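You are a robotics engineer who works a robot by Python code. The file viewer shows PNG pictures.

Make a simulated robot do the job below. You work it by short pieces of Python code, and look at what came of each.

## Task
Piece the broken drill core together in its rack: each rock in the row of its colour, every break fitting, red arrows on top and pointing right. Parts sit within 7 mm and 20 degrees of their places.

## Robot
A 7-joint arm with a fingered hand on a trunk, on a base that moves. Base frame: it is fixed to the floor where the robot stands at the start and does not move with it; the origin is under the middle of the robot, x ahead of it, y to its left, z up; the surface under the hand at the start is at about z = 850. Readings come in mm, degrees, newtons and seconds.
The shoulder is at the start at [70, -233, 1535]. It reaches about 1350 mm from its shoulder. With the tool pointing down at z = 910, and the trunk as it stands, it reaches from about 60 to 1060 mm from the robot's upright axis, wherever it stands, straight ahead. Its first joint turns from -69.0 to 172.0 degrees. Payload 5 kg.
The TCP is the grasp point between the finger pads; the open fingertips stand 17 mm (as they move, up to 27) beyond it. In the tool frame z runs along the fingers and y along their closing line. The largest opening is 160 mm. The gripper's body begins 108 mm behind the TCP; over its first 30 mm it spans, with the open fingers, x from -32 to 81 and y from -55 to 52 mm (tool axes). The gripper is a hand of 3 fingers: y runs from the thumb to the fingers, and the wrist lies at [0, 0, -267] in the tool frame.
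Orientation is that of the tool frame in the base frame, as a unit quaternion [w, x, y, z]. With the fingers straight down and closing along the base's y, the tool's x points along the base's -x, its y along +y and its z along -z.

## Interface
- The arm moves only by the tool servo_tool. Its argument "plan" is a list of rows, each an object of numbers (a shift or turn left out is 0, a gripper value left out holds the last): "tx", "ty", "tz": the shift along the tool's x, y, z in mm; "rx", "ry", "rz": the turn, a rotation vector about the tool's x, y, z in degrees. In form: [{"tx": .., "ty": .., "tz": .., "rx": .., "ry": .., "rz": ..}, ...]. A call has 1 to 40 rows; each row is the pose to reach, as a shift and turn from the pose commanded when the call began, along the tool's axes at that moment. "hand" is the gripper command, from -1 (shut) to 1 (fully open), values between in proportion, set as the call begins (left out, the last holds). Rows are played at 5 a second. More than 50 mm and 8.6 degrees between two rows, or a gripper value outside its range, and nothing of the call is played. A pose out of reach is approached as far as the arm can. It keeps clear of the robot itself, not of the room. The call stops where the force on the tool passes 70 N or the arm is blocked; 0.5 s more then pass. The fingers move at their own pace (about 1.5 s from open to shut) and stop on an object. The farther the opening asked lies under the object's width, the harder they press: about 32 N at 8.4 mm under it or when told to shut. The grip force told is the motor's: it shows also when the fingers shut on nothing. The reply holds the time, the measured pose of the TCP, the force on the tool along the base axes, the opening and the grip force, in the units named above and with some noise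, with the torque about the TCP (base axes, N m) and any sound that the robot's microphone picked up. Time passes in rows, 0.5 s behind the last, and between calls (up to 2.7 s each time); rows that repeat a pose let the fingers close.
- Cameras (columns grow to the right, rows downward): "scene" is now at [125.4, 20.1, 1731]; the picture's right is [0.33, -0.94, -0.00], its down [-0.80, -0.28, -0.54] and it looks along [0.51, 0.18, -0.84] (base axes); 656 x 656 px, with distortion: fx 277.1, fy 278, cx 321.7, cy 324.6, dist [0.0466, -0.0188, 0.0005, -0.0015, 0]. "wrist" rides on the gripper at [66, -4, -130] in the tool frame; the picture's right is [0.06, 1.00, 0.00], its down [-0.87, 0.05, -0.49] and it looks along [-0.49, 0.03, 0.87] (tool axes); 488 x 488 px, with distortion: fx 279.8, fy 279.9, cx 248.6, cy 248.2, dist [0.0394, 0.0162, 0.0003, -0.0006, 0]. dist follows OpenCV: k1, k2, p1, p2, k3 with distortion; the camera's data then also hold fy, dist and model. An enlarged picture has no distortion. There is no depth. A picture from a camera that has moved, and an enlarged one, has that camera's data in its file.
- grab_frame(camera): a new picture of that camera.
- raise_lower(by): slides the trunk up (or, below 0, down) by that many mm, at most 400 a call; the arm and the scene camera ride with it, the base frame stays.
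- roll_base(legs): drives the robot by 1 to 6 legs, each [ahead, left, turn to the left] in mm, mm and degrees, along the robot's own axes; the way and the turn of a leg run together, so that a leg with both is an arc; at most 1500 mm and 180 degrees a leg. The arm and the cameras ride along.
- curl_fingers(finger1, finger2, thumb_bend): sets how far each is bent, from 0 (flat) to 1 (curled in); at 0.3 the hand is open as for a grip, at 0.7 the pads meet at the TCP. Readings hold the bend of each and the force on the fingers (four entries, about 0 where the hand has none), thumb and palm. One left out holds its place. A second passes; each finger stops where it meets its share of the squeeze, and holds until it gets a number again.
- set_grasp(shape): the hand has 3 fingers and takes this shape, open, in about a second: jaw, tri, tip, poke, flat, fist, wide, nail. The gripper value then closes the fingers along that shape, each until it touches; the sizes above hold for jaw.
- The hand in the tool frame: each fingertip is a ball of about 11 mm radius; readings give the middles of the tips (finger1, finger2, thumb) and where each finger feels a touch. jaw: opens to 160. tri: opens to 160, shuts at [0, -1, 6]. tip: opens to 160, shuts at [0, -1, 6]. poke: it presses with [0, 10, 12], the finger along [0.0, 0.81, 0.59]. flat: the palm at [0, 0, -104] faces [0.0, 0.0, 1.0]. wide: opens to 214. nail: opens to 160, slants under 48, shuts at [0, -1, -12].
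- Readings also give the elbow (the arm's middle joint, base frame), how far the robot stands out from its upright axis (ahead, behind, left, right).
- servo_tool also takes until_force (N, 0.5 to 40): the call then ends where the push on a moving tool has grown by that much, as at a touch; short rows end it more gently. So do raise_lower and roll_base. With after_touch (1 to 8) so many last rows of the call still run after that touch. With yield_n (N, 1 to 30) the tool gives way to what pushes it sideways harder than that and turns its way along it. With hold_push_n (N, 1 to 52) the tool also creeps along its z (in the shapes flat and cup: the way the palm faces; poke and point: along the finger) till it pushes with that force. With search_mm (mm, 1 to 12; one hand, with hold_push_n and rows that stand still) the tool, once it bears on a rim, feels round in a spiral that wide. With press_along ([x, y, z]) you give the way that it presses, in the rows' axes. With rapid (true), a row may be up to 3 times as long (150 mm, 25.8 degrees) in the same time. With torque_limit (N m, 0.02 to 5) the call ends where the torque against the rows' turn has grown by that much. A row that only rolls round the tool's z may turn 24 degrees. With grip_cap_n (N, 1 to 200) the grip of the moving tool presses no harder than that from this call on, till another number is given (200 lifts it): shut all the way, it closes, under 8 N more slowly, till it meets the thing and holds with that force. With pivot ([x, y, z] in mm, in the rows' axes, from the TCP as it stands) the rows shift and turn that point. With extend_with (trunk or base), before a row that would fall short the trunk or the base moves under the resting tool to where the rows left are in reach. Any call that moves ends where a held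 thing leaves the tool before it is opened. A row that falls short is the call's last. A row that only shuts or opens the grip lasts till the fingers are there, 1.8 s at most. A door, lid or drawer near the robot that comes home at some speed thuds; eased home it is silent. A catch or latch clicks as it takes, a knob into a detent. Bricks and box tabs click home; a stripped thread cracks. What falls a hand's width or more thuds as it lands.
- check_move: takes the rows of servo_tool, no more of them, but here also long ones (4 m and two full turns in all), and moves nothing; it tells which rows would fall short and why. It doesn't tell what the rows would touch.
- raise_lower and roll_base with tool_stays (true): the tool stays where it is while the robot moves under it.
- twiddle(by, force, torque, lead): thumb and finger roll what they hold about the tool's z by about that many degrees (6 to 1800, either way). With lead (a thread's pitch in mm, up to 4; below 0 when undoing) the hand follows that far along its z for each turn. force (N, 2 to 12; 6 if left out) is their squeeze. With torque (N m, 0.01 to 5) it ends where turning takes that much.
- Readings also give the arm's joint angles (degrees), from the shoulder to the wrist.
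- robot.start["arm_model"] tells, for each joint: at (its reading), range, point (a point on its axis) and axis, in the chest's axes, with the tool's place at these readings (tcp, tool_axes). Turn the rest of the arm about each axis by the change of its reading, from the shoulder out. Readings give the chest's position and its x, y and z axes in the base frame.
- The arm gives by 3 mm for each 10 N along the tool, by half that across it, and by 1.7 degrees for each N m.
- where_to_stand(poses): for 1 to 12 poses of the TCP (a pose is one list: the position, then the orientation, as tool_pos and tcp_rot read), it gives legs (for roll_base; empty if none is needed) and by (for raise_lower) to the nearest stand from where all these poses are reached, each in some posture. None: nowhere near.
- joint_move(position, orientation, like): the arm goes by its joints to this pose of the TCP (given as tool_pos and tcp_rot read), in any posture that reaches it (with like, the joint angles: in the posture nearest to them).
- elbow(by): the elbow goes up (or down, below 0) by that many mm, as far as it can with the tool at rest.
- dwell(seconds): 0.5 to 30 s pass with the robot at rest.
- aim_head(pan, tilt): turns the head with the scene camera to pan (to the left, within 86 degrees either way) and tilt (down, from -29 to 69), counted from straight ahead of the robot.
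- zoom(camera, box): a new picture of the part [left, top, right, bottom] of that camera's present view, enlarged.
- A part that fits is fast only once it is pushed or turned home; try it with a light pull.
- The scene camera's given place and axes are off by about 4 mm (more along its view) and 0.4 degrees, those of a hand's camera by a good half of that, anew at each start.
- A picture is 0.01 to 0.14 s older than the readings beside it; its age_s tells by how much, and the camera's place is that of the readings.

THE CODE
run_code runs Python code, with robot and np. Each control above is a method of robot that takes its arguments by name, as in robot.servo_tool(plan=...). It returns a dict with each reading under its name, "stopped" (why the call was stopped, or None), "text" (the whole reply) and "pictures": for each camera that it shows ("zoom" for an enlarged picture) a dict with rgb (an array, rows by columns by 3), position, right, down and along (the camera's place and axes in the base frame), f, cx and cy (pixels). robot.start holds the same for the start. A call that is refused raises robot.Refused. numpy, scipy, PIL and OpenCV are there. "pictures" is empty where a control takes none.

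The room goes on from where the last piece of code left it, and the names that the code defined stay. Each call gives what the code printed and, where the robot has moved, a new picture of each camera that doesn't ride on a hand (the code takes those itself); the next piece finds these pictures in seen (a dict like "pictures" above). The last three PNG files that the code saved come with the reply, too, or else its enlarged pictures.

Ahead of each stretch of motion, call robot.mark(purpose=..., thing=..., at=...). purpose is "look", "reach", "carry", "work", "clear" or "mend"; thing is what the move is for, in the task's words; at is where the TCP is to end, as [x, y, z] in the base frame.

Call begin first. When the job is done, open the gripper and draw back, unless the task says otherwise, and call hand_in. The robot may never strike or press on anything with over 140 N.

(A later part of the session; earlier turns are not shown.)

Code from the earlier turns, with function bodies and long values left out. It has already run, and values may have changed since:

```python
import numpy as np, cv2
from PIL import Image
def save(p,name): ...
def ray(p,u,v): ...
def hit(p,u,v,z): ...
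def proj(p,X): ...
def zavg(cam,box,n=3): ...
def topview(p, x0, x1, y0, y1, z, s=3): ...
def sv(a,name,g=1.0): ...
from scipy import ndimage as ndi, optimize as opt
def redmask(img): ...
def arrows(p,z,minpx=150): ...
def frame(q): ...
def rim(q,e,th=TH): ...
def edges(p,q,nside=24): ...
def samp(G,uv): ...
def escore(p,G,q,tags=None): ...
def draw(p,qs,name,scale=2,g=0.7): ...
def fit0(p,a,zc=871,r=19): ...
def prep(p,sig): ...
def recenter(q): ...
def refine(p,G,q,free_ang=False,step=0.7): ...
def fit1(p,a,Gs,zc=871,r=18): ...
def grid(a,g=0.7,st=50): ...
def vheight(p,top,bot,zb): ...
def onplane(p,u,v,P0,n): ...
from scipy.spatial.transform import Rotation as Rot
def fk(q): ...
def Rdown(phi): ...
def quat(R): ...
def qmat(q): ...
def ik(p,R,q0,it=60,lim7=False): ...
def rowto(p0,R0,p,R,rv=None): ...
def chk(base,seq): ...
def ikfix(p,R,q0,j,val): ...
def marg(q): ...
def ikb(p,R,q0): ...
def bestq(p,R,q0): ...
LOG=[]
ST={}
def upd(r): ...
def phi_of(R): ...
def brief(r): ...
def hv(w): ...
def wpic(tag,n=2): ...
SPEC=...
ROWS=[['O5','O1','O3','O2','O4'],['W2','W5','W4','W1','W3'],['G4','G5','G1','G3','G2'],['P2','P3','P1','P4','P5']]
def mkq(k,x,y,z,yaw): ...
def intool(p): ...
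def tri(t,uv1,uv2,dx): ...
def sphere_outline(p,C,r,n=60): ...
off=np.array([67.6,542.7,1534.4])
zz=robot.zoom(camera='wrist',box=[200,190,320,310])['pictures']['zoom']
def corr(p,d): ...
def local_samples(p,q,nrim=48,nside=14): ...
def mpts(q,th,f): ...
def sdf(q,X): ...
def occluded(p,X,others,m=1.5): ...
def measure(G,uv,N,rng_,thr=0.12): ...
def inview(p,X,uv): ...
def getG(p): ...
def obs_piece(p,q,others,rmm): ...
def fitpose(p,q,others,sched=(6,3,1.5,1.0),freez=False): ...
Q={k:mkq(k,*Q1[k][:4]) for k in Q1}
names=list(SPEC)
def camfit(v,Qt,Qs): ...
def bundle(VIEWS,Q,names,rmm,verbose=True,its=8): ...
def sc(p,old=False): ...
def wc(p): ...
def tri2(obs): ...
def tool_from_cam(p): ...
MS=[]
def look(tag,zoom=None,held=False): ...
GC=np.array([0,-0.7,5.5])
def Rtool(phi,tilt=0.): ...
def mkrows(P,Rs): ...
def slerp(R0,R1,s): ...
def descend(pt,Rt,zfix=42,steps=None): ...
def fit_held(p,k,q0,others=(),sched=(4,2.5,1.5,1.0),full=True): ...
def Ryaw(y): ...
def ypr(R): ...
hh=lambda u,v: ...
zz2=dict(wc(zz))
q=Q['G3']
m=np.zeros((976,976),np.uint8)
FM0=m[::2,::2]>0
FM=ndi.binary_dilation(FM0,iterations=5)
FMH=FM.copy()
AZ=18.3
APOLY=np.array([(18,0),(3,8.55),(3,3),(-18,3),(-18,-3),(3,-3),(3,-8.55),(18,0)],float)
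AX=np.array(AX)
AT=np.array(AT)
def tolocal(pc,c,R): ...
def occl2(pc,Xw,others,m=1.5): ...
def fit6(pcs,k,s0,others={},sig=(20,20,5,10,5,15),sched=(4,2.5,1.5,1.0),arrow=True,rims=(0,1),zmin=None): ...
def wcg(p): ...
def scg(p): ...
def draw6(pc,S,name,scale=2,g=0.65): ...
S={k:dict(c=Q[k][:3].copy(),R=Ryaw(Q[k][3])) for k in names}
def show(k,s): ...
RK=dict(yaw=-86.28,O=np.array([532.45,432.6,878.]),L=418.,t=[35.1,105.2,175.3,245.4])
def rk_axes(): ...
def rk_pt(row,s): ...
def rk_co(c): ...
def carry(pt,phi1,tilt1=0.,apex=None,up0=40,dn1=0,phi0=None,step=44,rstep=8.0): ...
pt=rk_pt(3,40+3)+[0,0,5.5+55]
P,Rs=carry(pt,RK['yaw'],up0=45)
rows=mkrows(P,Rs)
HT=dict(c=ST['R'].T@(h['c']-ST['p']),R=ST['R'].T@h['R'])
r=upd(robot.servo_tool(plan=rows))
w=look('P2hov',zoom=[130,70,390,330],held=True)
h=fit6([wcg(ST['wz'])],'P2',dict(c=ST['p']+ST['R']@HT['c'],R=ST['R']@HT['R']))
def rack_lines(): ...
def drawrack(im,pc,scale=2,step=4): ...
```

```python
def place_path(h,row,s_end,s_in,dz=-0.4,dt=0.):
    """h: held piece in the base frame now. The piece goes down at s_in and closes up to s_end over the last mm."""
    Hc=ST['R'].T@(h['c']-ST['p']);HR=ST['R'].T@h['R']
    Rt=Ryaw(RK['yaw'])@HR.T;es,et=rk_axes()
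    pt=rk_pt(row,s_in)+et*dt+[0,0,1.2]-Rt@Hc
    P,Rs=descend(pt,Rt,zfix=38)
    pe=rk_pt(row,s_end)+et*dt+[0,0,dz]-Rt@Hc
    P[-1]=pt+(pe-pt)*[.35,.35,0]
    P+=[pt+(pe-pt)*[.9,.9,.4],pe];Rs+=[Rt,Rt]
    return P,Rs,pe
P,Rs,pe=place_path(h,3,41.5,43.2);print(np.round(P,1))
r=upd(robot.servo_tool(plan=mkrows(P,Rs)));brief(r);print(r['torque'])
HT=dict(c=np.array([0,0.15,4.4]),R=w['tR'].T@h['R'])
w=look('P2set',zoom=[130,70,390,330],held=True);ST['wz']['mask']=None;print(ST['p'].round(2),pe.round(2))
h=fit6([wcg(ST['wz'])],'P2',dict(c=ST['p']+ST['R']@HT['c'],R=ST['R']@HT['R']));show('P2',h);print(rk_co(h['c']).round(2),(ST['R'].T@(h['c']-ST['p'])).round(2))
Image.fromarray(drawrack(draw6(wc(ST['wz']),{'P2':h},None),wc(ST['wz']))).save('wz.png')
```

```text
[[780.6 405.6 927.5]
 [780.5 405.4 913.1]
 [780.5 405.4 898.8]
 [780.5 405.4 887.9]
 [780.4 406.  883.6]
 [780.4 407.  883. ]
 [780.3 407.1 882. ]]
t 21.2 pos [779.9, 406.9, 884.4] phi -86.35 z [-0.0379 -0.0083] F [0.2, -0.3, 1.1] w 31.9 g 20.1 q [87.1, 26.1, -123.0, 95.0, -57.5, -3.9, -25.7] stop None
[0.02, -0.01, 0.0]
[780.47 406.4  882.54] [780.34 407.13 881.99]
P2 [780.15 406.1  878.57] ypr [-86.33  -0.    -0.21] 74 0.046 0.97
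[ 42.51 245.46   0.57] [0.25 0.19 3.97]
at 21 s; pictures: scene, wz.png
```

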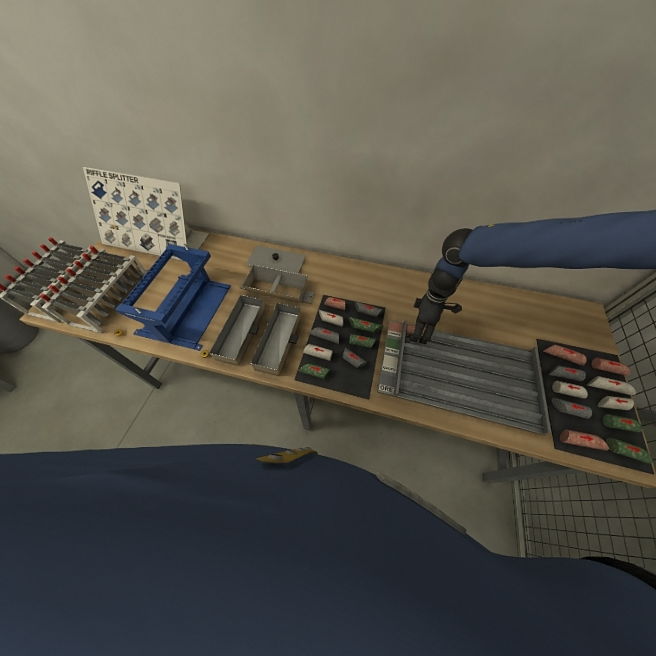

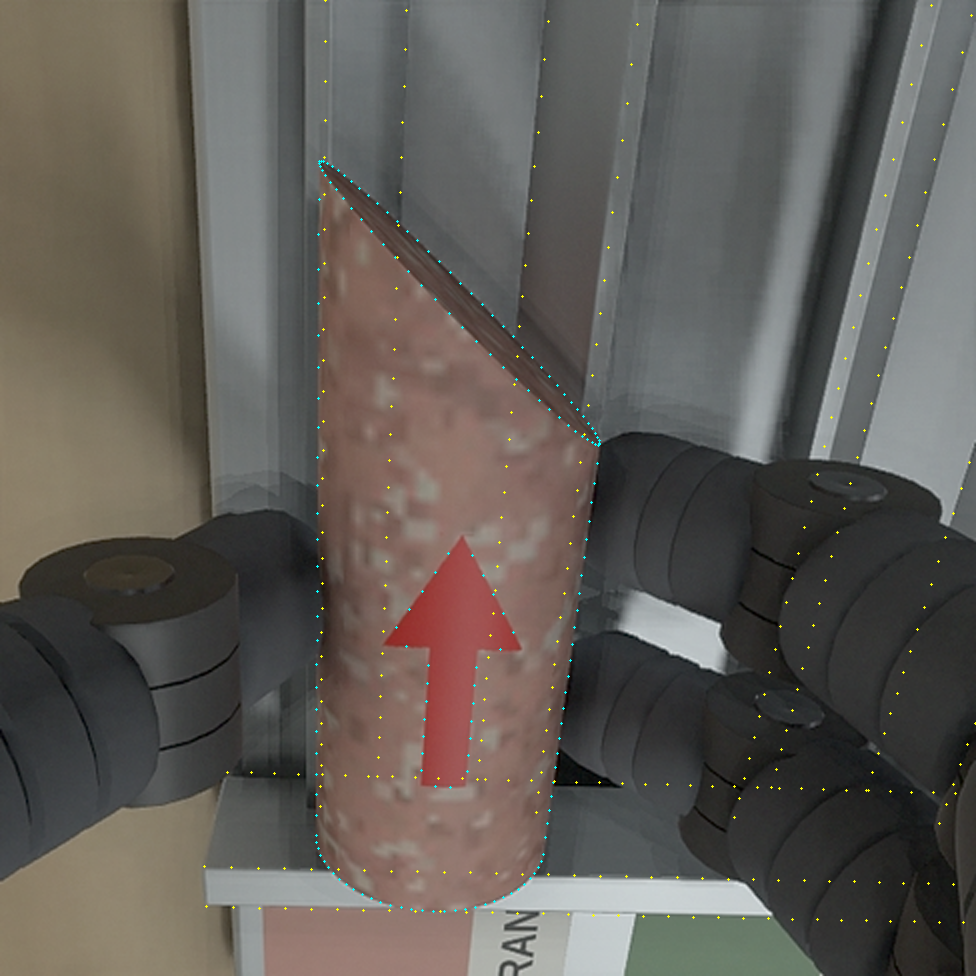

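```python
def digits(wd,off=0.):
    """finger axes as point sets (tool frame) with radii, for an opening wd between the pads"""
    t=np.linspace(0,1,8)[:,None];out=[]
    yf=wd/2+10.3;af=np.radians(33+(45-wd)*0.25);yt=-(wd/2+11.9);at=np.radians(22+(45-wd)*0.25)
    for x in(15,-15):
        a=np.array([x,yf,6.3]);b=a+27.5*np.array([0,np.sin(af),-np.cos(af)]);c=b+[0,8,-41];out.append((np.vstack([a+(b-a)*t,b+(c-b)*t]),10.7))
    a=np.array([0,yt,4.7]);b=a+27*np.array([0,np.sin(at)*-1,-np.cos(at)]);c=b+[0,-18,-37];out.append((np.vstack([a+(b-a)*t,b+(c-b)*t]),11.5))
    return out
def clear(p,R,wd,others):
    res=[]
    for X,rad in digits(wd):
        Xw=X@R.T+p;best=(99,'')
        for k,s in others.items():
            if np.linalg.norm(s['c']-p)<160:
                d=sdf(mkq(k,0,0,0,0),(Xw-s['c'])@s['R']).min()-rad
                if d<best[0]: best=(round(d,1),k)
        res.append(best)
    return min(res[:2]),res[2]
def railclear(p,R,wd):
    out=[]
    for X,rad in digits(wd):
        c=rk_co(X[0]@R.T+p);dv=np.abs(c[1]-np.array(RK['t'])).min();out.append(round(min(np.hypot(dv-19.7,c[2]+878-867.7),np.hypot(dv-18,c[2]+878-869),c[2]+18)-rad,1))
    return min(out[:2]),out[2]
def grasp_pose(s,flip,tilt=0.,ds=0.,dz=0.,dv=0.):
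    """flip: tool x against the arrow. tilt>0 raises the thumb. ds: along the arrow. dv: along tool y"""
    yaw=ypr(s['R'])[0]+(180 if flip else 0);R=Rtool(yaw,tilt);return s['c']+s['R'][:,0]*ds+[0,0,dz]-R@(GC+[0,0,-0.0])+R[:,1]*dv,R
print('tilt +5: thumb z',(Rtool(0,5)@[0,-30,0])[2])
def slot_s(k):
    for i,rw in enumerate(ROWS):
        if k in rw: j=rw.index(k);return i,j,2.5+0.4*j+sum(SPEC[a][2] for a in rw[:j])+SPEC[k][2]/2
def simulate(plan):
    St={k:dict(v) for k,v in S.items()};St['P2']=dict(c=rk_pt(3,42.5),R=Ryaw(RK['yaw']))
    for k,flip,tilt,ds,dz,wd,dv in plan:
        p,R=grasp_pose(St[k],flip,tilt,ds,dz,dv);oth={a:b for a,b in St.items() if a!=k}
        own=clear(p,R,wd,{k:St[k]});c1=clear(p,R,wd,oth);ph=phi_of(R)
        i,j,s=slot_s(k);St[k]=dict(c=rk_pt(i,s),R=Ryaw(RK['yaw']));p2,R2=grasp_pose(St[k],flip,tilt,ds,dz)
        q1,m1=bestq(p-off,R,[85,30,-120,100,-60,-10,0]);q2,m2=bestq(p2-off,R2,[85,30,-120,100,-60,-10,0]);wr=lambda a:round((a+180)%360-180)
        print(k,'phi %.0f'%ph,'pick f/t',c1,'own',own[0][0],own[1][0],'| set',clear(p2,R2,42,oth),'rail',railclear(p2,R2,34),'q7',wr(q1[6]),wr(q2[6]))
np.set_printoptions(legacy='1.25')
PLAN=[('P3',0,0,0,0,44,0),('P1',1,0,0,0,44,0),('P4',0,0,0,0,44,0),('P5',0,0,0,0,44,0),
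('G4',0,5,4,1,42,1),('G5',0,0,0,0,44,0),('G1',0,-2,-8,0.5,42,0),('G3',0,0,0,0,44,0),('G2',1,0,0,0,44,0),
('O5',1,3,0,0.5,42,1),('O1',0,0,0,0,44,0),('O3',1,0,0,0,44,0),('O2',1,0,0,0,44,0),('O4',1,8,0,2,42,1.5),
('W2',1,0,0,0,44,0),('W5',1,5,4,1,42,1),('W4',0,0,0,0,44,0),('W1',0,0,0,0,44,0),('W3',0,0,0,0,44,0)]
simulate(PLAN)
```

```text
tilt +5: thumb z 2.6146722824297455
P3 phi -98 pick f/t ((1.5, 'O4'), (65.6, 'P5')) own 4.3 3.7 | set ((35.1, 'P2'), (4.5, 'P2')) rail (1.9, 2.5) q7 -64 -35
P1 phi -91 pick f/t ((3.3, 'W1'), (27.0, 'O1')) own 4.3 3.7 | set ((19.4, 'P3'), (9.2, 'P3')) rail (1.9, 2.5) q7 -17 138
P4 phi -82 pick f/t ((58.6, 'G5'), (19.6, 'O5')) own 4.3 3.7 | set ((28.8, 'P1'), (17.2, 'P1')) rail (1.9, 2.5) q7 -76 -50
P5 phi 93 pick f/t ((70.9, 'O4'), (3.4, 'W4')) own 4.3 3.7 | set ((3.3, 'P4'), (38.2, 'P4')) rail (1.9, 2.5) q7 95 -59
G4 phi -82 pick f/t ((1.9, 'G5'), (-0.2, 'W5')) own 4.2 1.8 | set ((73.2, 'P2'), (8.2, 'P3')) rail (0.7, 5.1) q7 -89 -22
G5 phi -91 pick f/t ((83.1, 'O5'), (64.4, 'W5')) own 4.3 3.7 | set ((3.3, 'G4'), (5.8, 'P3')) rail (1.9, 2.5) q7 -78 -29
G1 phi -89 pick f/t ((-0.4, 'G2'), (7.0, 'O1')) own 3.3 2.7 | set ((3.3, 'G5'), (5.0, 'P1')) rail (3.1, 2.1) q7 -11 -37
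G3 phi -89 pick f/t ((72.2, 'W2'), (3.1, 'W2')) own 4.3 3.7 | set ((29.3, 'G1'), (2.7, 'G1')) rail (1.9, 2.5) q7 13 -47
G2 phi -84 pick f/t ((4.3, 'O3'), (60.1, 'W1')) own 4.3 3.7 | set ((2.6, 'P5'), (36.6, 'O5')) rail (1.9, 2.5) q7 -10 121
O5 phi -88 pick f/t ((37.2, 'W5'), (0.8, 'W3')) own 4.3 1.8 | set ((65.3, 'G4'), (99, '')) rail (1.1, 4.0) q7 -69 167
O1 phi -93 pick f/t ((53.2, 'W1'), (99, '')) own 4.3 3.7 | set ((3.3, 'O5'), (44.0, 'O5')) rail (1.9, 2.5) q7 -17 -23
O3 phi -110 pick f/t ((29.8, 'W2'), (56.8, 'O2')) own 4.3 3.7 | set ((3.3, 'O1'), (35.1, 'O1')) rail (1.9, 2.5) q7 24 143
O2 phi -93 pick f/t ((4.5, 'W2'), (6.6, 'W1')) own 4.3 3.7 | set ((28.8, 'O3'), (17.2, 'O3')) rail (1.9, 2.5) q7 2 133
O4 phi 96 pick f/t ((60.6, 'W4'), (-1.4, 'W3')) own 4.5 1.6 | set ((3.0, 'O2'), (39.9, 'O2')) rail (0.3, 7.0) q7 103 124
W2 phi -89 pick f/t ((99, ''), (74.0, 'W1')) own 4.3 3.7 | set ((2.6, 'G4'), (5.8, 'O1')) rail (1.9, 2.5) q7 9 157
W5 phi -79 pick f/t ((40.6, 'W3'), (-0.8, 'W4')) own 4.2 1.8 | set ((-0.4, 'G5'), (8.2, 'O1')) rail (0.7, 5.1) q7 -90 147
W4 phi -86 pick f/t ((55.9, 'W3'), (99, '')) own 4.3 3.7 | set ((2.6, 'O2'), (4.5, 'W5')) rail (1.9, 2.5) q7 -83 -37
W1 phi -91 pick f/t ((99, ''), (99, '')) own 4.3 3.7 | set ((2.6, 'O2'), (5.8, 'G2')) rail (1.9, 2.5) q7 -5 -48
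W3 phi 95 pick f/t ((67.2, 'P5'), (82.7, 'G2')) own 4.3 3.7 | set ((2.6, 'O4'), (5.8, 'G2')) rail (1.9, 2.5) q7 109 -56
at 21 s; pictures: none, as the robot has not moved
```

```python
LABEL={'O':'ore','W':'quartz','G':'schist','P':'granite'};ORD=['first','second','third','fourth','fifth']
def label(k): i,j,_=slot_s(k);return f'{ORD[j]} {LABEL[k[0]]} piece'
STILL=dict(tx=0,ty=0,tz=0)
def unwrap_phi(ph,q7hint=None):
    """choose the turn that keeps the wrist roll in range: tool yaw stays within (-150, 130)"""
    return (ph+150)%360-150
def fuse_pose():
    pass
def go(rows,**kw):
    t=robot.check_move(plan=rows)['text']
    if not t.startswith('every row'): raise RuntimeError(t)
    r=upd(robot.servo_tool(plan=rows,**kw));brief(r)
    if r['stopped']: raise RuntimeError(r['text'])
    return r
def reach(k,flip=0,tilt=0.,ds=0.,dz=0.,wd=44,dv=0.,hover=58,prev=None):
    G_=dict(k=k,flip=flip,tilt=tilt,ds=ds,dz=dz,wd=wd,dv=dv);ST['G']=G_
    p,R=grasp_pose(S[k],flip,tilt,ds,dz-0.3,dv)
    P,Rs=carry(p+[0,0,hover],unwrap_phi(phi_of(R)),tilt,up0=40,phi0=unwrap_phi(phi_of(ST['R'])))
    rows=mkrows(P,Rs)
    robot.mark(purpose='reach',thing=label(k),at=p.round(1).tolist())
    return go([STILL]+rows,hand=hv(wd+1.2))
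def survey(keys,box,sig=(5,5,0.01,5,0.01,10),sched=(3,2,1.2,0.8),name=None,occ=None):
    p=zavg('scene',box,2);pc=scg(p);out={}
    for k in keys:
        s=fit6([pc],k,S[k],{a:b for a,b in S.items() if a!=k},sig=sig,sched=sched,zmin=-9)
        if s is not None: out[k]=s
    if name: draw6(pc,out,name)
    return out
def box_of(pts,m=14):
    p=robot.grab_frame(camera='scene')['pictures']['scene'];uv=proj(sc(p),np.array(pts));lo=uv.min(0)-m;hi=uv.max(0)+m;c=(lo+hi)/2;h=max((hi-lo).max()/2,30)
    c=np.clip(c,h,656-h);return [int(round(v)) for v in (c[0]-h,c[1]-h,c[0]+h,c[1]+h)]
S['P2']=dict(c=h['c']*[1,1,0]+[0,0,878],R=Ryaw(RK['yaw']))
r=reach('P3',0,0,-4,0,43,-0.5)
w=look('P3',zoom=[130,70,390,330]);print(ST['p'].round(2))
s=fit6([wcg(ST['wz'])],'P3',S['P3'],{a:b for a,b in S.items() if a!='P3'},sig=(5,5,0.5,5,0.01,10));show('map',S['P3']);show('P3',s)
draw6(wc(w),{**S,'P3':s},'w.png')
o=survey(['P2'],box_of([rk_pt(3,0),rk_pt(3,100)]),name='sv.png')
for k,v in o.items(): show(k,v);print(rk_co(v['c']).round(2))
```

```text
t 25.7 pos [854.8, -62.6, 934.2] phi -97.54 z [-0.0055  0.0032] F [-0.2, -0.3, -0.2] w 44.6 g 0.0 q [92.1, 53.3, -125.9, 75.6, -57.0, 9.1, -58.1] stop None
[853.06 -63.88 933.21]
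map [853.03 -67.17 871.23] ypr [-97.66   0.     0.  ] None 0 0
P3 [851.81 -67.43 870.94] ypr [-97.52  -0.     0.05] 76 0.085 0.93
P2 [779.89 405.96 878.  ] ypr [-86.34   0.     0.43] 69 0.058 0.96
[ 42.64 245.19   0.  ]
at 26 s; pictures: scene, w.png, sv.png
```

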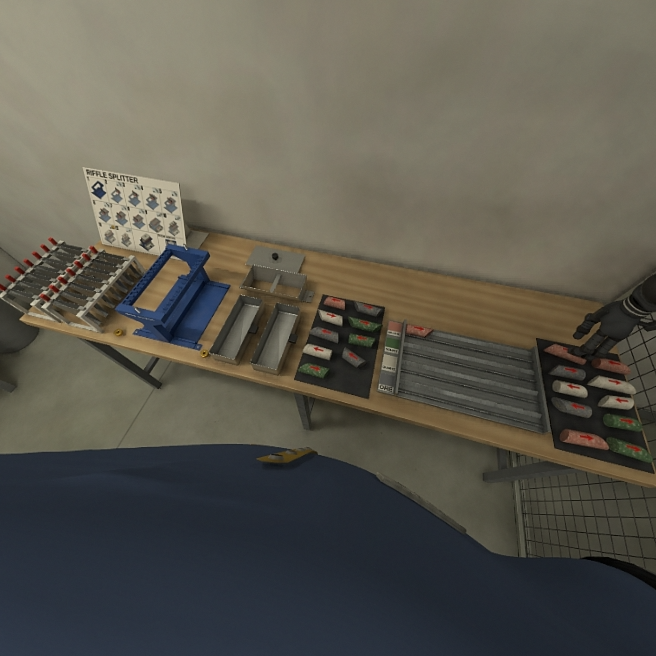

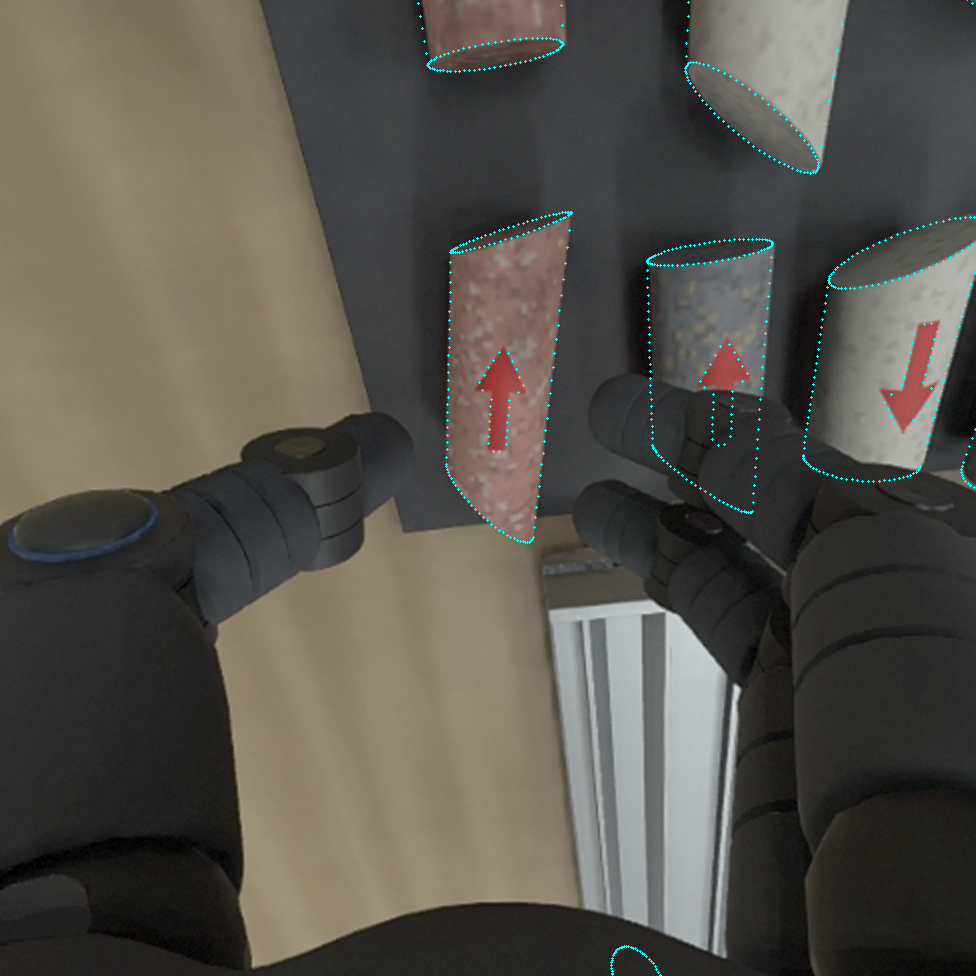

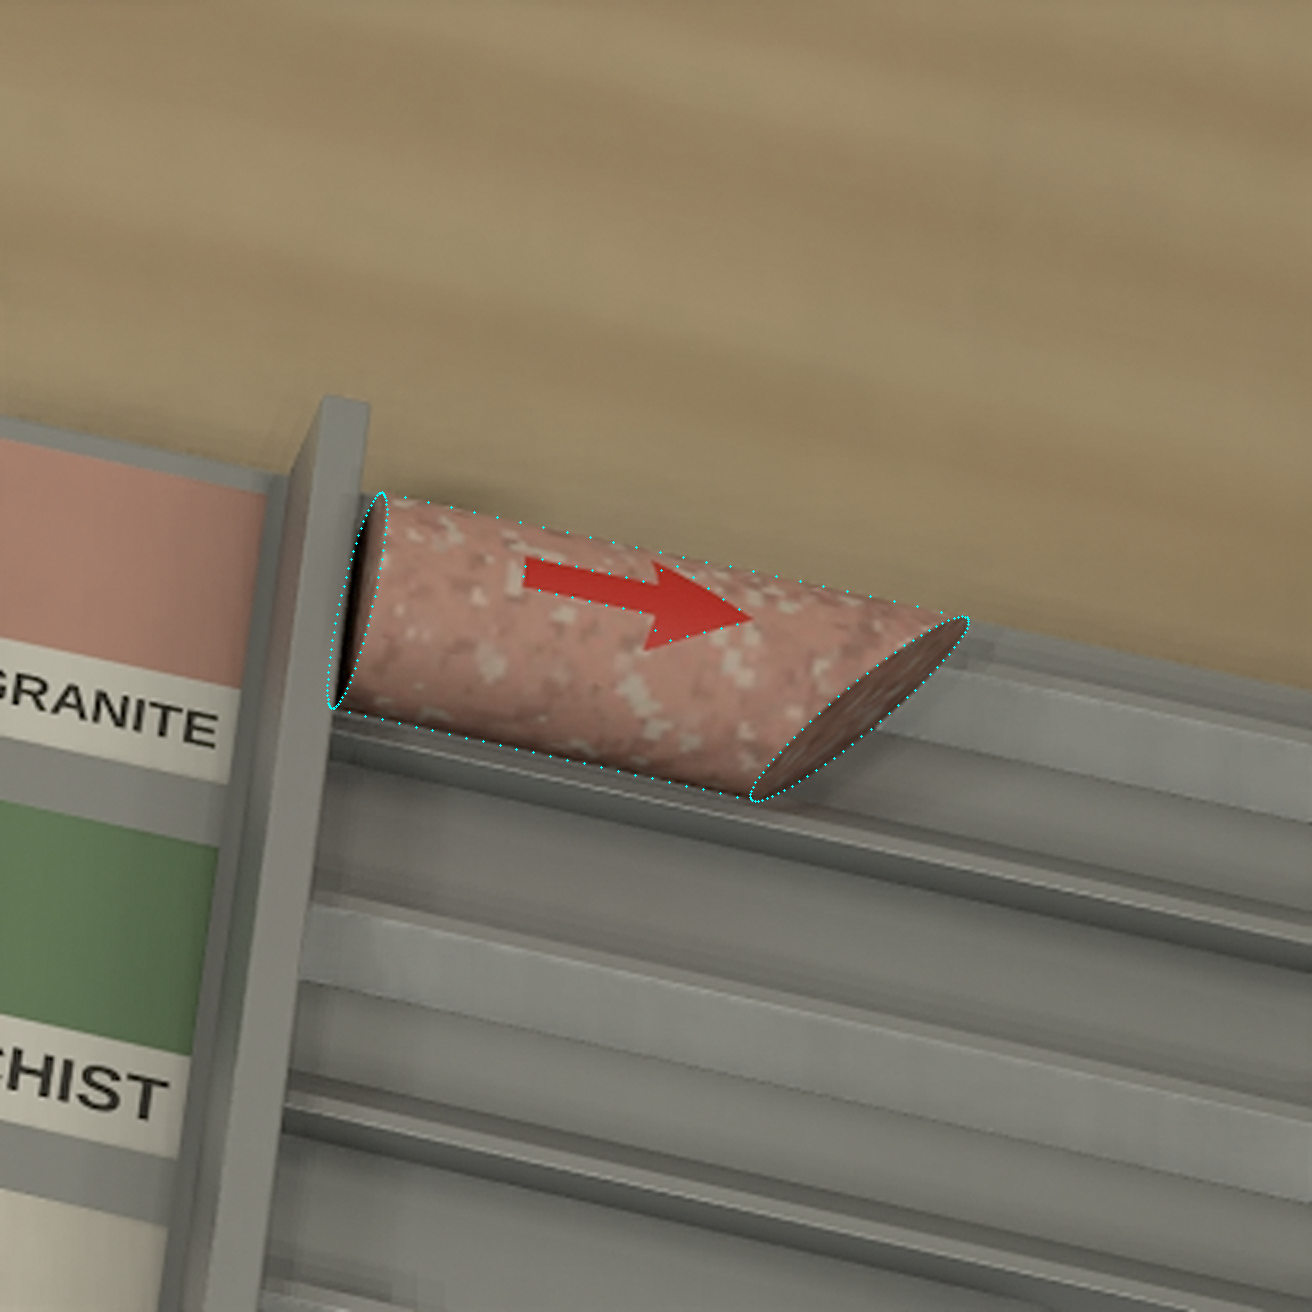

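```python
ZB=[130,70,390,330]
def others(k): return {a:b for a,b in S.items() if a!=k}
def lower(s=None):
    G_=ST['G'];k=G_['k']
    if s is None: s=fit6([wcg(ST['wz'])],k,S[k],others(k),sig=(5,5,0.5,5,0.01,10))
    show('map '+k,S[k]);show('seen '+k,s)
    assert np.linalg.norm(s['c']-S[k]['c'])<3 and s['inl']>0.7 and abs(ypr(s['R'])[2])<4
    t=dict(c=s['c'],R=Ryaw(ypr(s['R'])[0]))
    p,R=grasp_pose(t,G_['flip'],G_['tilt'],G_['ds'],G_['dz']-0.3,G_['dv'])
    P,Rs=descend(p,R,zfix=34)
    r=go(mkrows(P,Rs));w=look(k+'low',zoom=ZB);ST['wz']['mask']=None
    s2=fit6([wcg(ST['wz'])],k,S[k],{},sig=(5,5,0.7,5,0.01,10));ST['low']=s2
    print('in tool',(ST['R'].T@(s2['c']-ST['p'])).round(2),'want',(R.T@(t['c']-p)).round(2),'roll',ypr(s2['R'])[2].round(1),'fingerF',r['finger forces'])
    return r
def target_s(k):
    i,j,_=slot_s(k)
    if j==0: return i,j,1.8+SPEC[k][2]/2
    pv=ROWS[i][j-1];c=rk_co(S[pv]['c']);dt=c[1]-RK['t'][i]
    return i,j,c[0]+SPEC[pv][2]/2-dt*np.tan(np.radians(SPEC[pv][1]))+0.3+SPEC[k][2]/2
def grip_carry(hover=55,closed=False):
    G_=ST['G'];k=G_['k'];i,j,s=target_s(k)
    p,R=grasp_pose(dict(c=rk_pt(i,s+1.8),R=Ryaw(RK['yaw'])),G_['flip'],G_['tilt'],G_['ds'],G_['dz'])
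    P,Rs=carry(p+[0,0,hover],unwrap_phi(phi_of(R)),G_['tilt'],up0=45,phi0=unwrap_phi(phi_of(ST['R'])))
    rows=mkrows(P,Rs);lo=ST['low'];Hc=ST['R'].T@(lo['c']-ST['p']);Hc[1]=0;HR=ST['R'].T@lo['R']
    t=robot.check_move(plan=rows)['text']
    if not t.startswith('every row'): raise RuntimeError(t)
    robot.mark(purpose='carry',thing=label(k),at=p.round(1).tolist())
    r=go(rows if closed else [STILL]+rows,hand=hv(24));print('touch',r.get('touch'))
    assert 29<r['width']<36
    w=look(k+'hov',zoom=ZB,held=True);z=dict(wcg(ST['wz']));z['mask']=None
    h=fit6([z],k,dict(c=ST['p']+ST['R']@Hc,R=ST['R']@HR),sig=(5,5,1.5,5,3,10));show('held '+k,h);print('in tool',(ST['R'].T@(h['c']-ST['p'])).round(2),'rack',rk_co(h['c']).round(2));ST['h']=h
    Image.fromarray(drawrack(draw6(wc(w),{**S,k:h},None),wc(w))).save('w.png')
    return r
S['P2']=o['P2']
lower(s)
draw6(wc(ST['w']),S,'low.png')
grip_carry()
```

```text
map P3 [853.03 -67.17 871.23] ypr [-97.66   0.     0.  ] None 0 0
seen P3 [851.81 -67.43 870.94] ypr [-97.52  -0.     0.05] 76 0.085 0.93
t 27.1 pos [853.4, -61.9, 876.7] phi -97.46 z [-0.003  -0.0026] F [1.7, 0.0, 2.1] w 43.2 g 0.1 q [87.0, 51.0, -126.5, 71.9, -52.1, 8.9, -57.9] stop None
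in tool [ 4.5  -2.01  6.08] want [ 4.  -0.2  5.2] roll 5.8 fingerF [2.3, 0.0, 0.1, 0.0, 0.7, 0.1]
t 29.6 pos [850.1, -51.2, 938.1] phi -97.54 z [ 0.007  -0.0019] F [0.8, -0.5, -0.5] w 23.3 g 0.0 q [91.5, 54.1, -124.3, 77.6, -57.3, 7.0, -57.0] stop stopped in row 7: the held thing left the tool; the commanded pose is now the measured one
Traceback (most recent call last):
  File "code37", line 38, in <module>
    grip_carry()
    ~~~~~~~~~~^^
  File "code37", line 29, in grip_carry
    r=go(rows if closed else [STILL]+rows,hand=hv(24));print('touch',r.get('touch'))
  File "code36", line 14, in go
    if r['stopped']: raise RuntimeError(r['text'])
                     ^^^^^^^^^^^^^^^^^^^^^^^^^^^^^
RuntimeError: time_s: 29.6
tool_pos: [850.1, -51.2, 938.1]
tcp_rot: [0.002, -0.659, 0.752, -0.003]
ft_force: [0.8, -0.5, -0.5]
torque: [0.02, -0.01, -0.02]
width: 23.3
grasp_force: 0.0
shape: jaw
bend: [0.64, 0.64, 0.64]
finger forces: [0.1, 0.0, 0.0, 0.0, 0.0, 0.0]
fingertips: [[14.5, 21.5, 6.7], [-15.2, 21.8, 5.4], [-0.5, -24.1, 5.0]]
joint angles: [91.5, 54.1, -124.3, 77.6, -57.3, 7.0, -57.0]
elbow: [484.0, -126.0, 1526.0]
joints allow a turn about the tool's z of: [240.0, -120.0]
trunk travel left (down, up): [-927.0, 13.0]
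robot x, y, heading: [59.6, 547.3, -0.0]
stands out: [870.0, 280.0, 280.0, 772.0]
chest position: [69.1, 536.2, 1537.0]
chest axes: [[1.0, -0.0027, -0.0047], [0.0027, 1.0, 0.0062], [0.0047, -0.0063, 1.0]]
head pan, tilt: [19.2, 57.2]
stopped in row 7: the held thing left the tool; the commanded pose is now the measured one
at 30 s; pictures: scene, low.png
```

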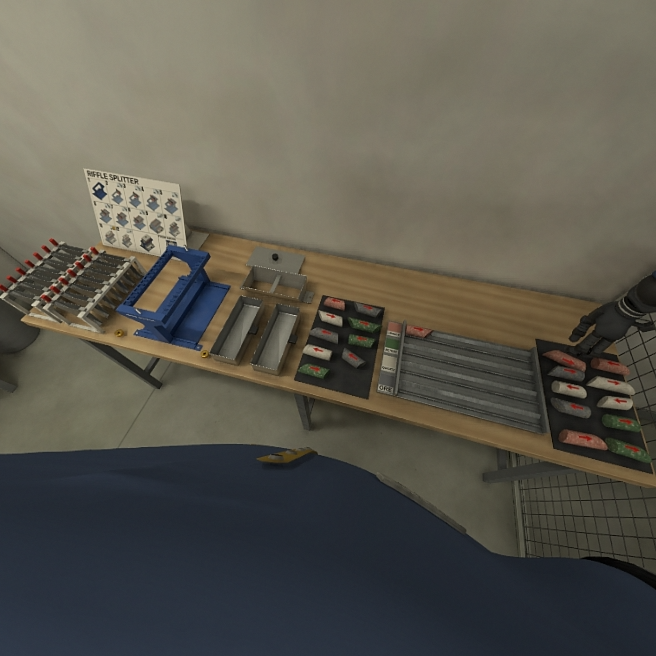

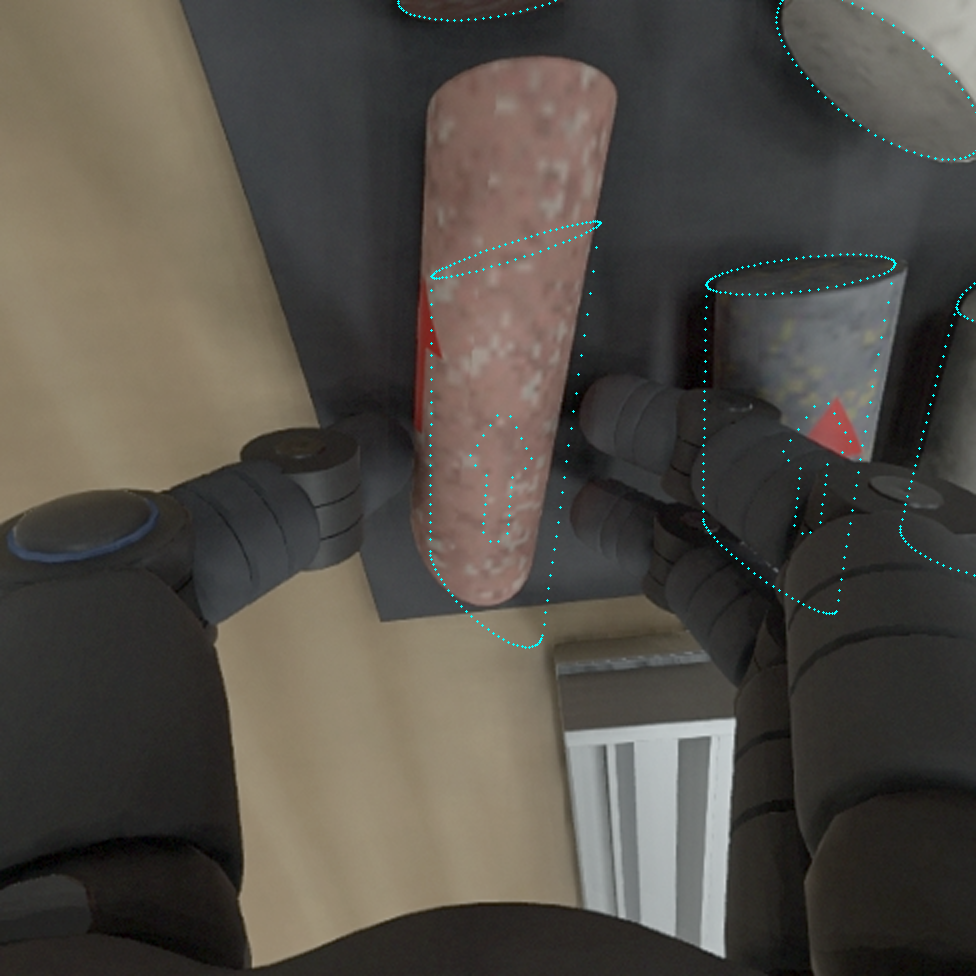

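```python
lowz=ST['wz'];loww=ST['w'];upd_=None
w=look('after',zoom=[110,0,410,300])
draw6(wc(w),S,'w.png')
p=zavg('scene',[536,330,646,440]);draw6(sc(p),S,'sv.png')
print(ST['p'],[ (l['time_s'],l['tool_pos'],l.get('sound')) for l in LOG[-3:]]);print(LOG[-2]['text'])
```

```text
[849.77179702 -51.70681032 938.72205354] [(25.7, [854.8, -62.6, 934.2], None), (27.1, [853.4, -61.9, 876.7], None), (29.6, [850.1, -51.2, 938.1], None)]
time_s: 27.1
tool_pos: [853.4, -61.9, 876.7]
tcp_rot: [-0.002, -0.66, 0.752, 0.0]
ft_force: [1.7, 0.0, 2.1]
torque: [-0.06, 0.09, -0.04]
width: 43.2
grasp_force: 0.1
shape: jaw
bend: [0.6, 0.59, 0.59]
finger forces: [2.3, 0.0, 0.1, 0.0, 0.7, 0.1]
fingertips: [[15.4, 30.7, 6.0], [-14.9, 32.1, 7.2], [0.5, -33.8, 5.0]]
touch: [[17.0, 56.6, -5.4], -, [-1.2, -23.4, 3.6]]
joint angles: [87.0, 51.0, -126.5, 71.9, -52.1, 8.9, -57.9]
elbow: [505.0, -105.5, 1494.5]
joints allow a turn about the tool's z of: [250.0, -120.0]
trunk travel left (down, up): [-926.0, 14.0]
robot x, y, heading: [59.7, 547.2, -0.0]
stands out: [880.0, 280.0, 280.0, 754.0]
chest position: [69.7, 535.0, 1536.6]
chest axes: [[1.0, -0.003, -0.0055], [0.0031, 1.0, 0.0056], [0.0054, -0.0056, 1.0]]
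head pan, tilt: [19.2, 57.2]
at 30 s; pictures: w.png, sv.png
```

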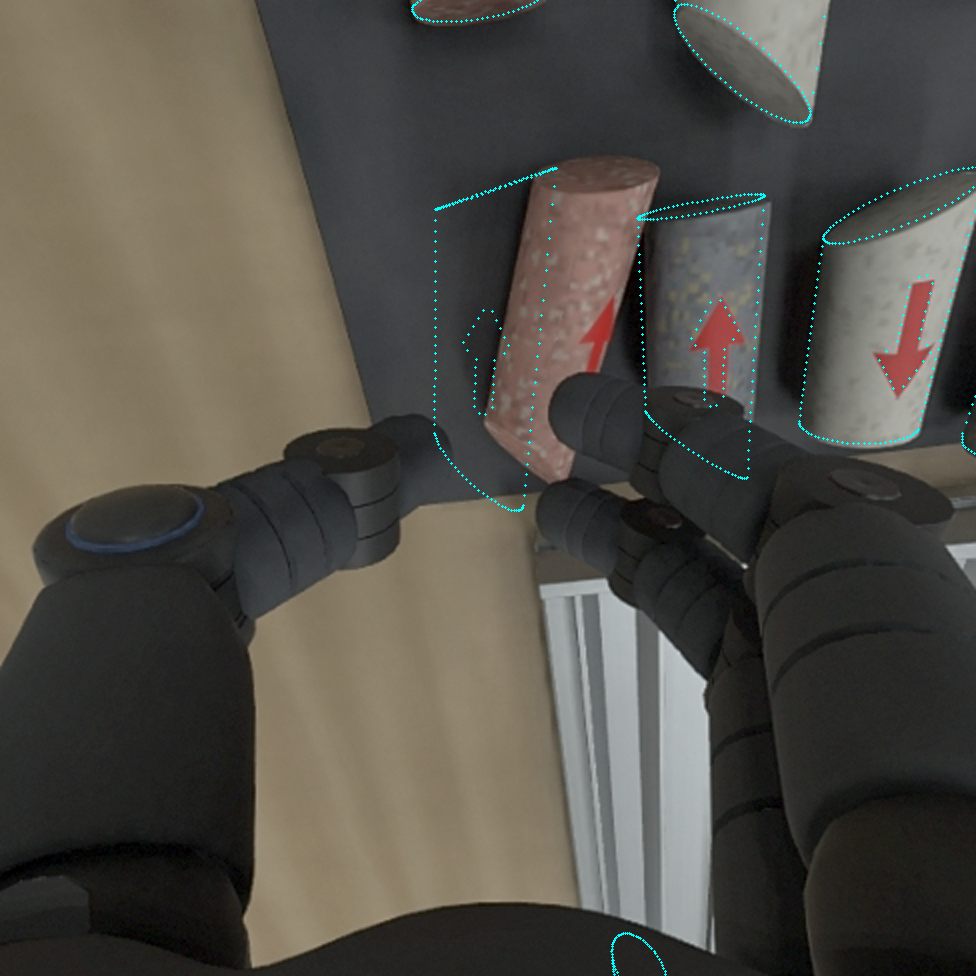

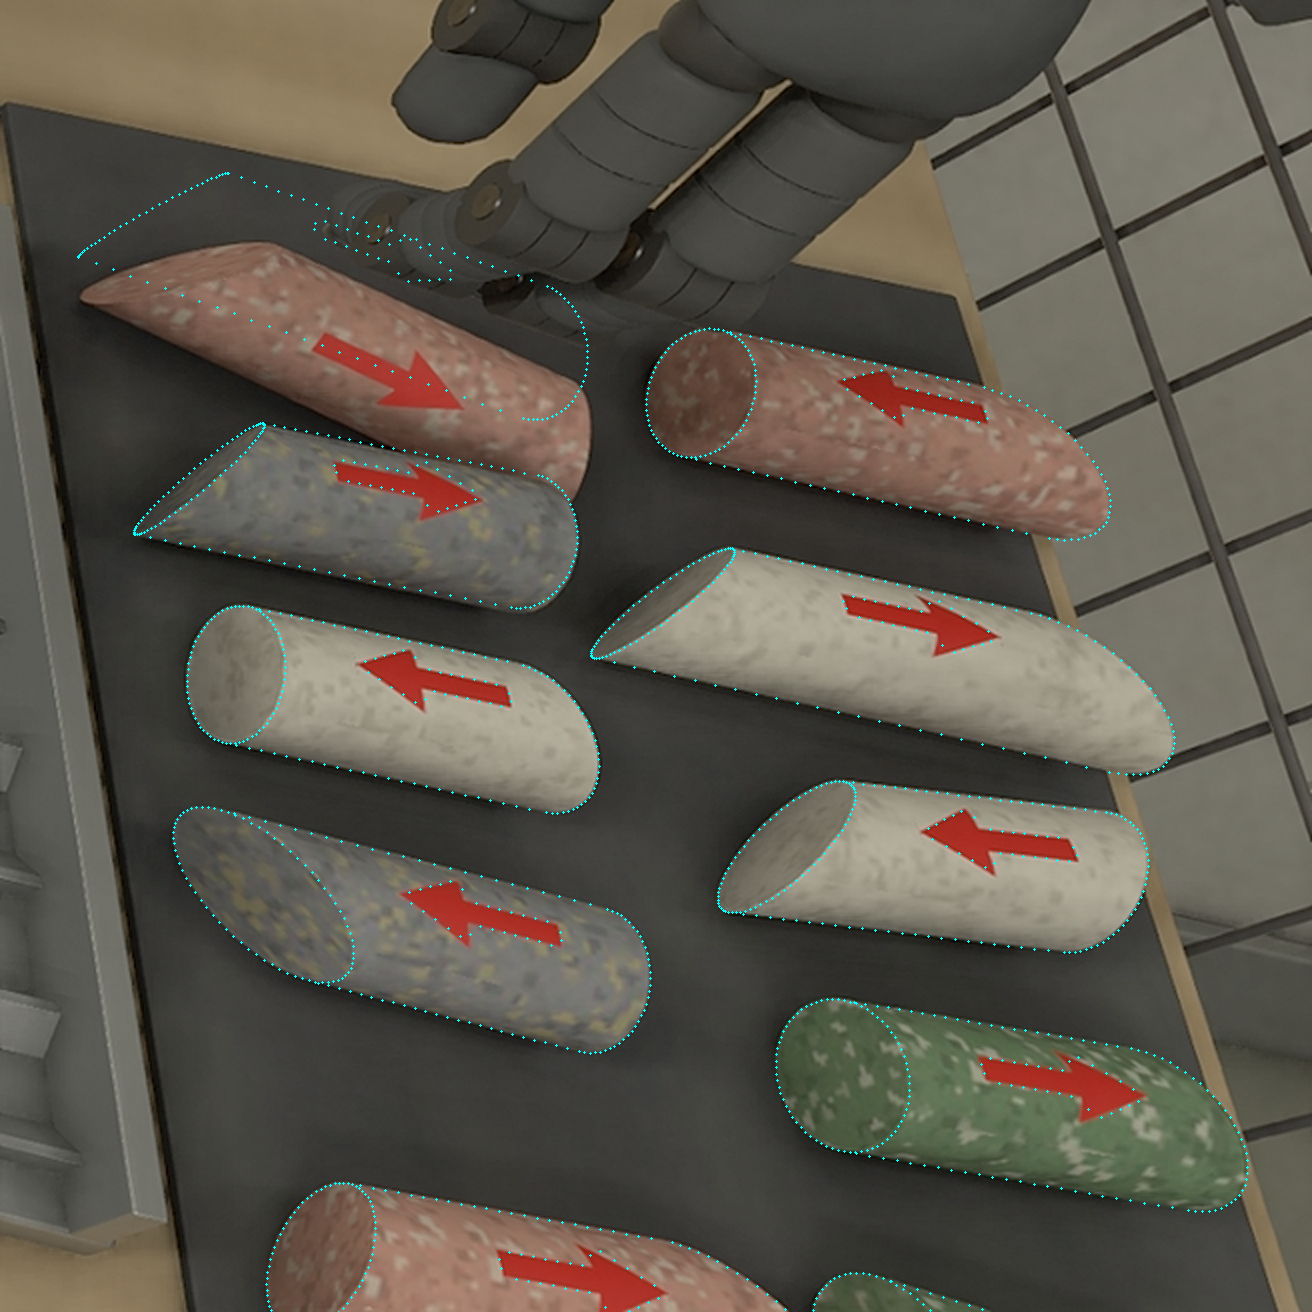

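```python
def Rypr(y,p,r): return Rot.from_euler('ZYX',[y,p,r],degrees=True).as_matrix()
pcs=scg(p);best=None
for dx in(-28,-24,-20):
  for yw in(-104,-107):
    for ro in(35,45):
        s=fit6([pcs],'P3',dict(c=S['P3']['c']+[dx,0,0],R=Rypr(yw,0,ro)),others('P3'),sig=(10,10,0.5,10,1,20),sched=(6,4,2.5,1.5,1),zmin=None)
        if s and (best is None or s['inl']*s['n']>best['inl']*best['n']): best=s
show('P3 scene',best)
s2=fit6([wcg(ST['wz'])],'P3',best,others('P3'),sig=(5,5,0.7,5,1,10));show('P3 wrist',s2)
P3now=best
pl=dict(wcg(loww));pl['mask']=None;bb=None
for pit in(-25,-15,0):
  for ro in(-70,-85):
    for ds in(0,12,25):
        R=Rypr(-97,pit,ro);s=fit6([pl],'P3',dict(c=S['P3']['c']+[3,-ds,-pit*0.5],R=R),{},sig=(20,10,10,10,20,20),sched=(10,7,4,2.5,1.5,1),arrow=False)
        if s and (bb is None or s['inl']*s['n']>bb['inl']*bb['n']): bb=s
show('low',bb);print(loww['tR'].T@(bb['c']-loww['tp']))
draw6(pl,{'P3':bb},'low.png');draw6(pcs,{'P3':best},'sv.png');sv(cv2.resize(lowz['rgb'],None,fx=2,fy=2),'lowz.png',0.55)
```

```text
P3 scene [830.32 -72.12 869.89] ypr [-105.43    0.04   44.97] 93 0.117 0.9
P3 wrist [828.76 -70.19 870.54] ypr [-105.72   -0.54   44.23] 90 0.155 0.8
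low [852.85 -91.46 872.69] ypr [-100.5    -0.42  -65.91] 67 0.071 0.99
[28.74017215 -2.8747937   4.83182925]
at 30 s; pictures: low.png, sv.png, lowz.png
```

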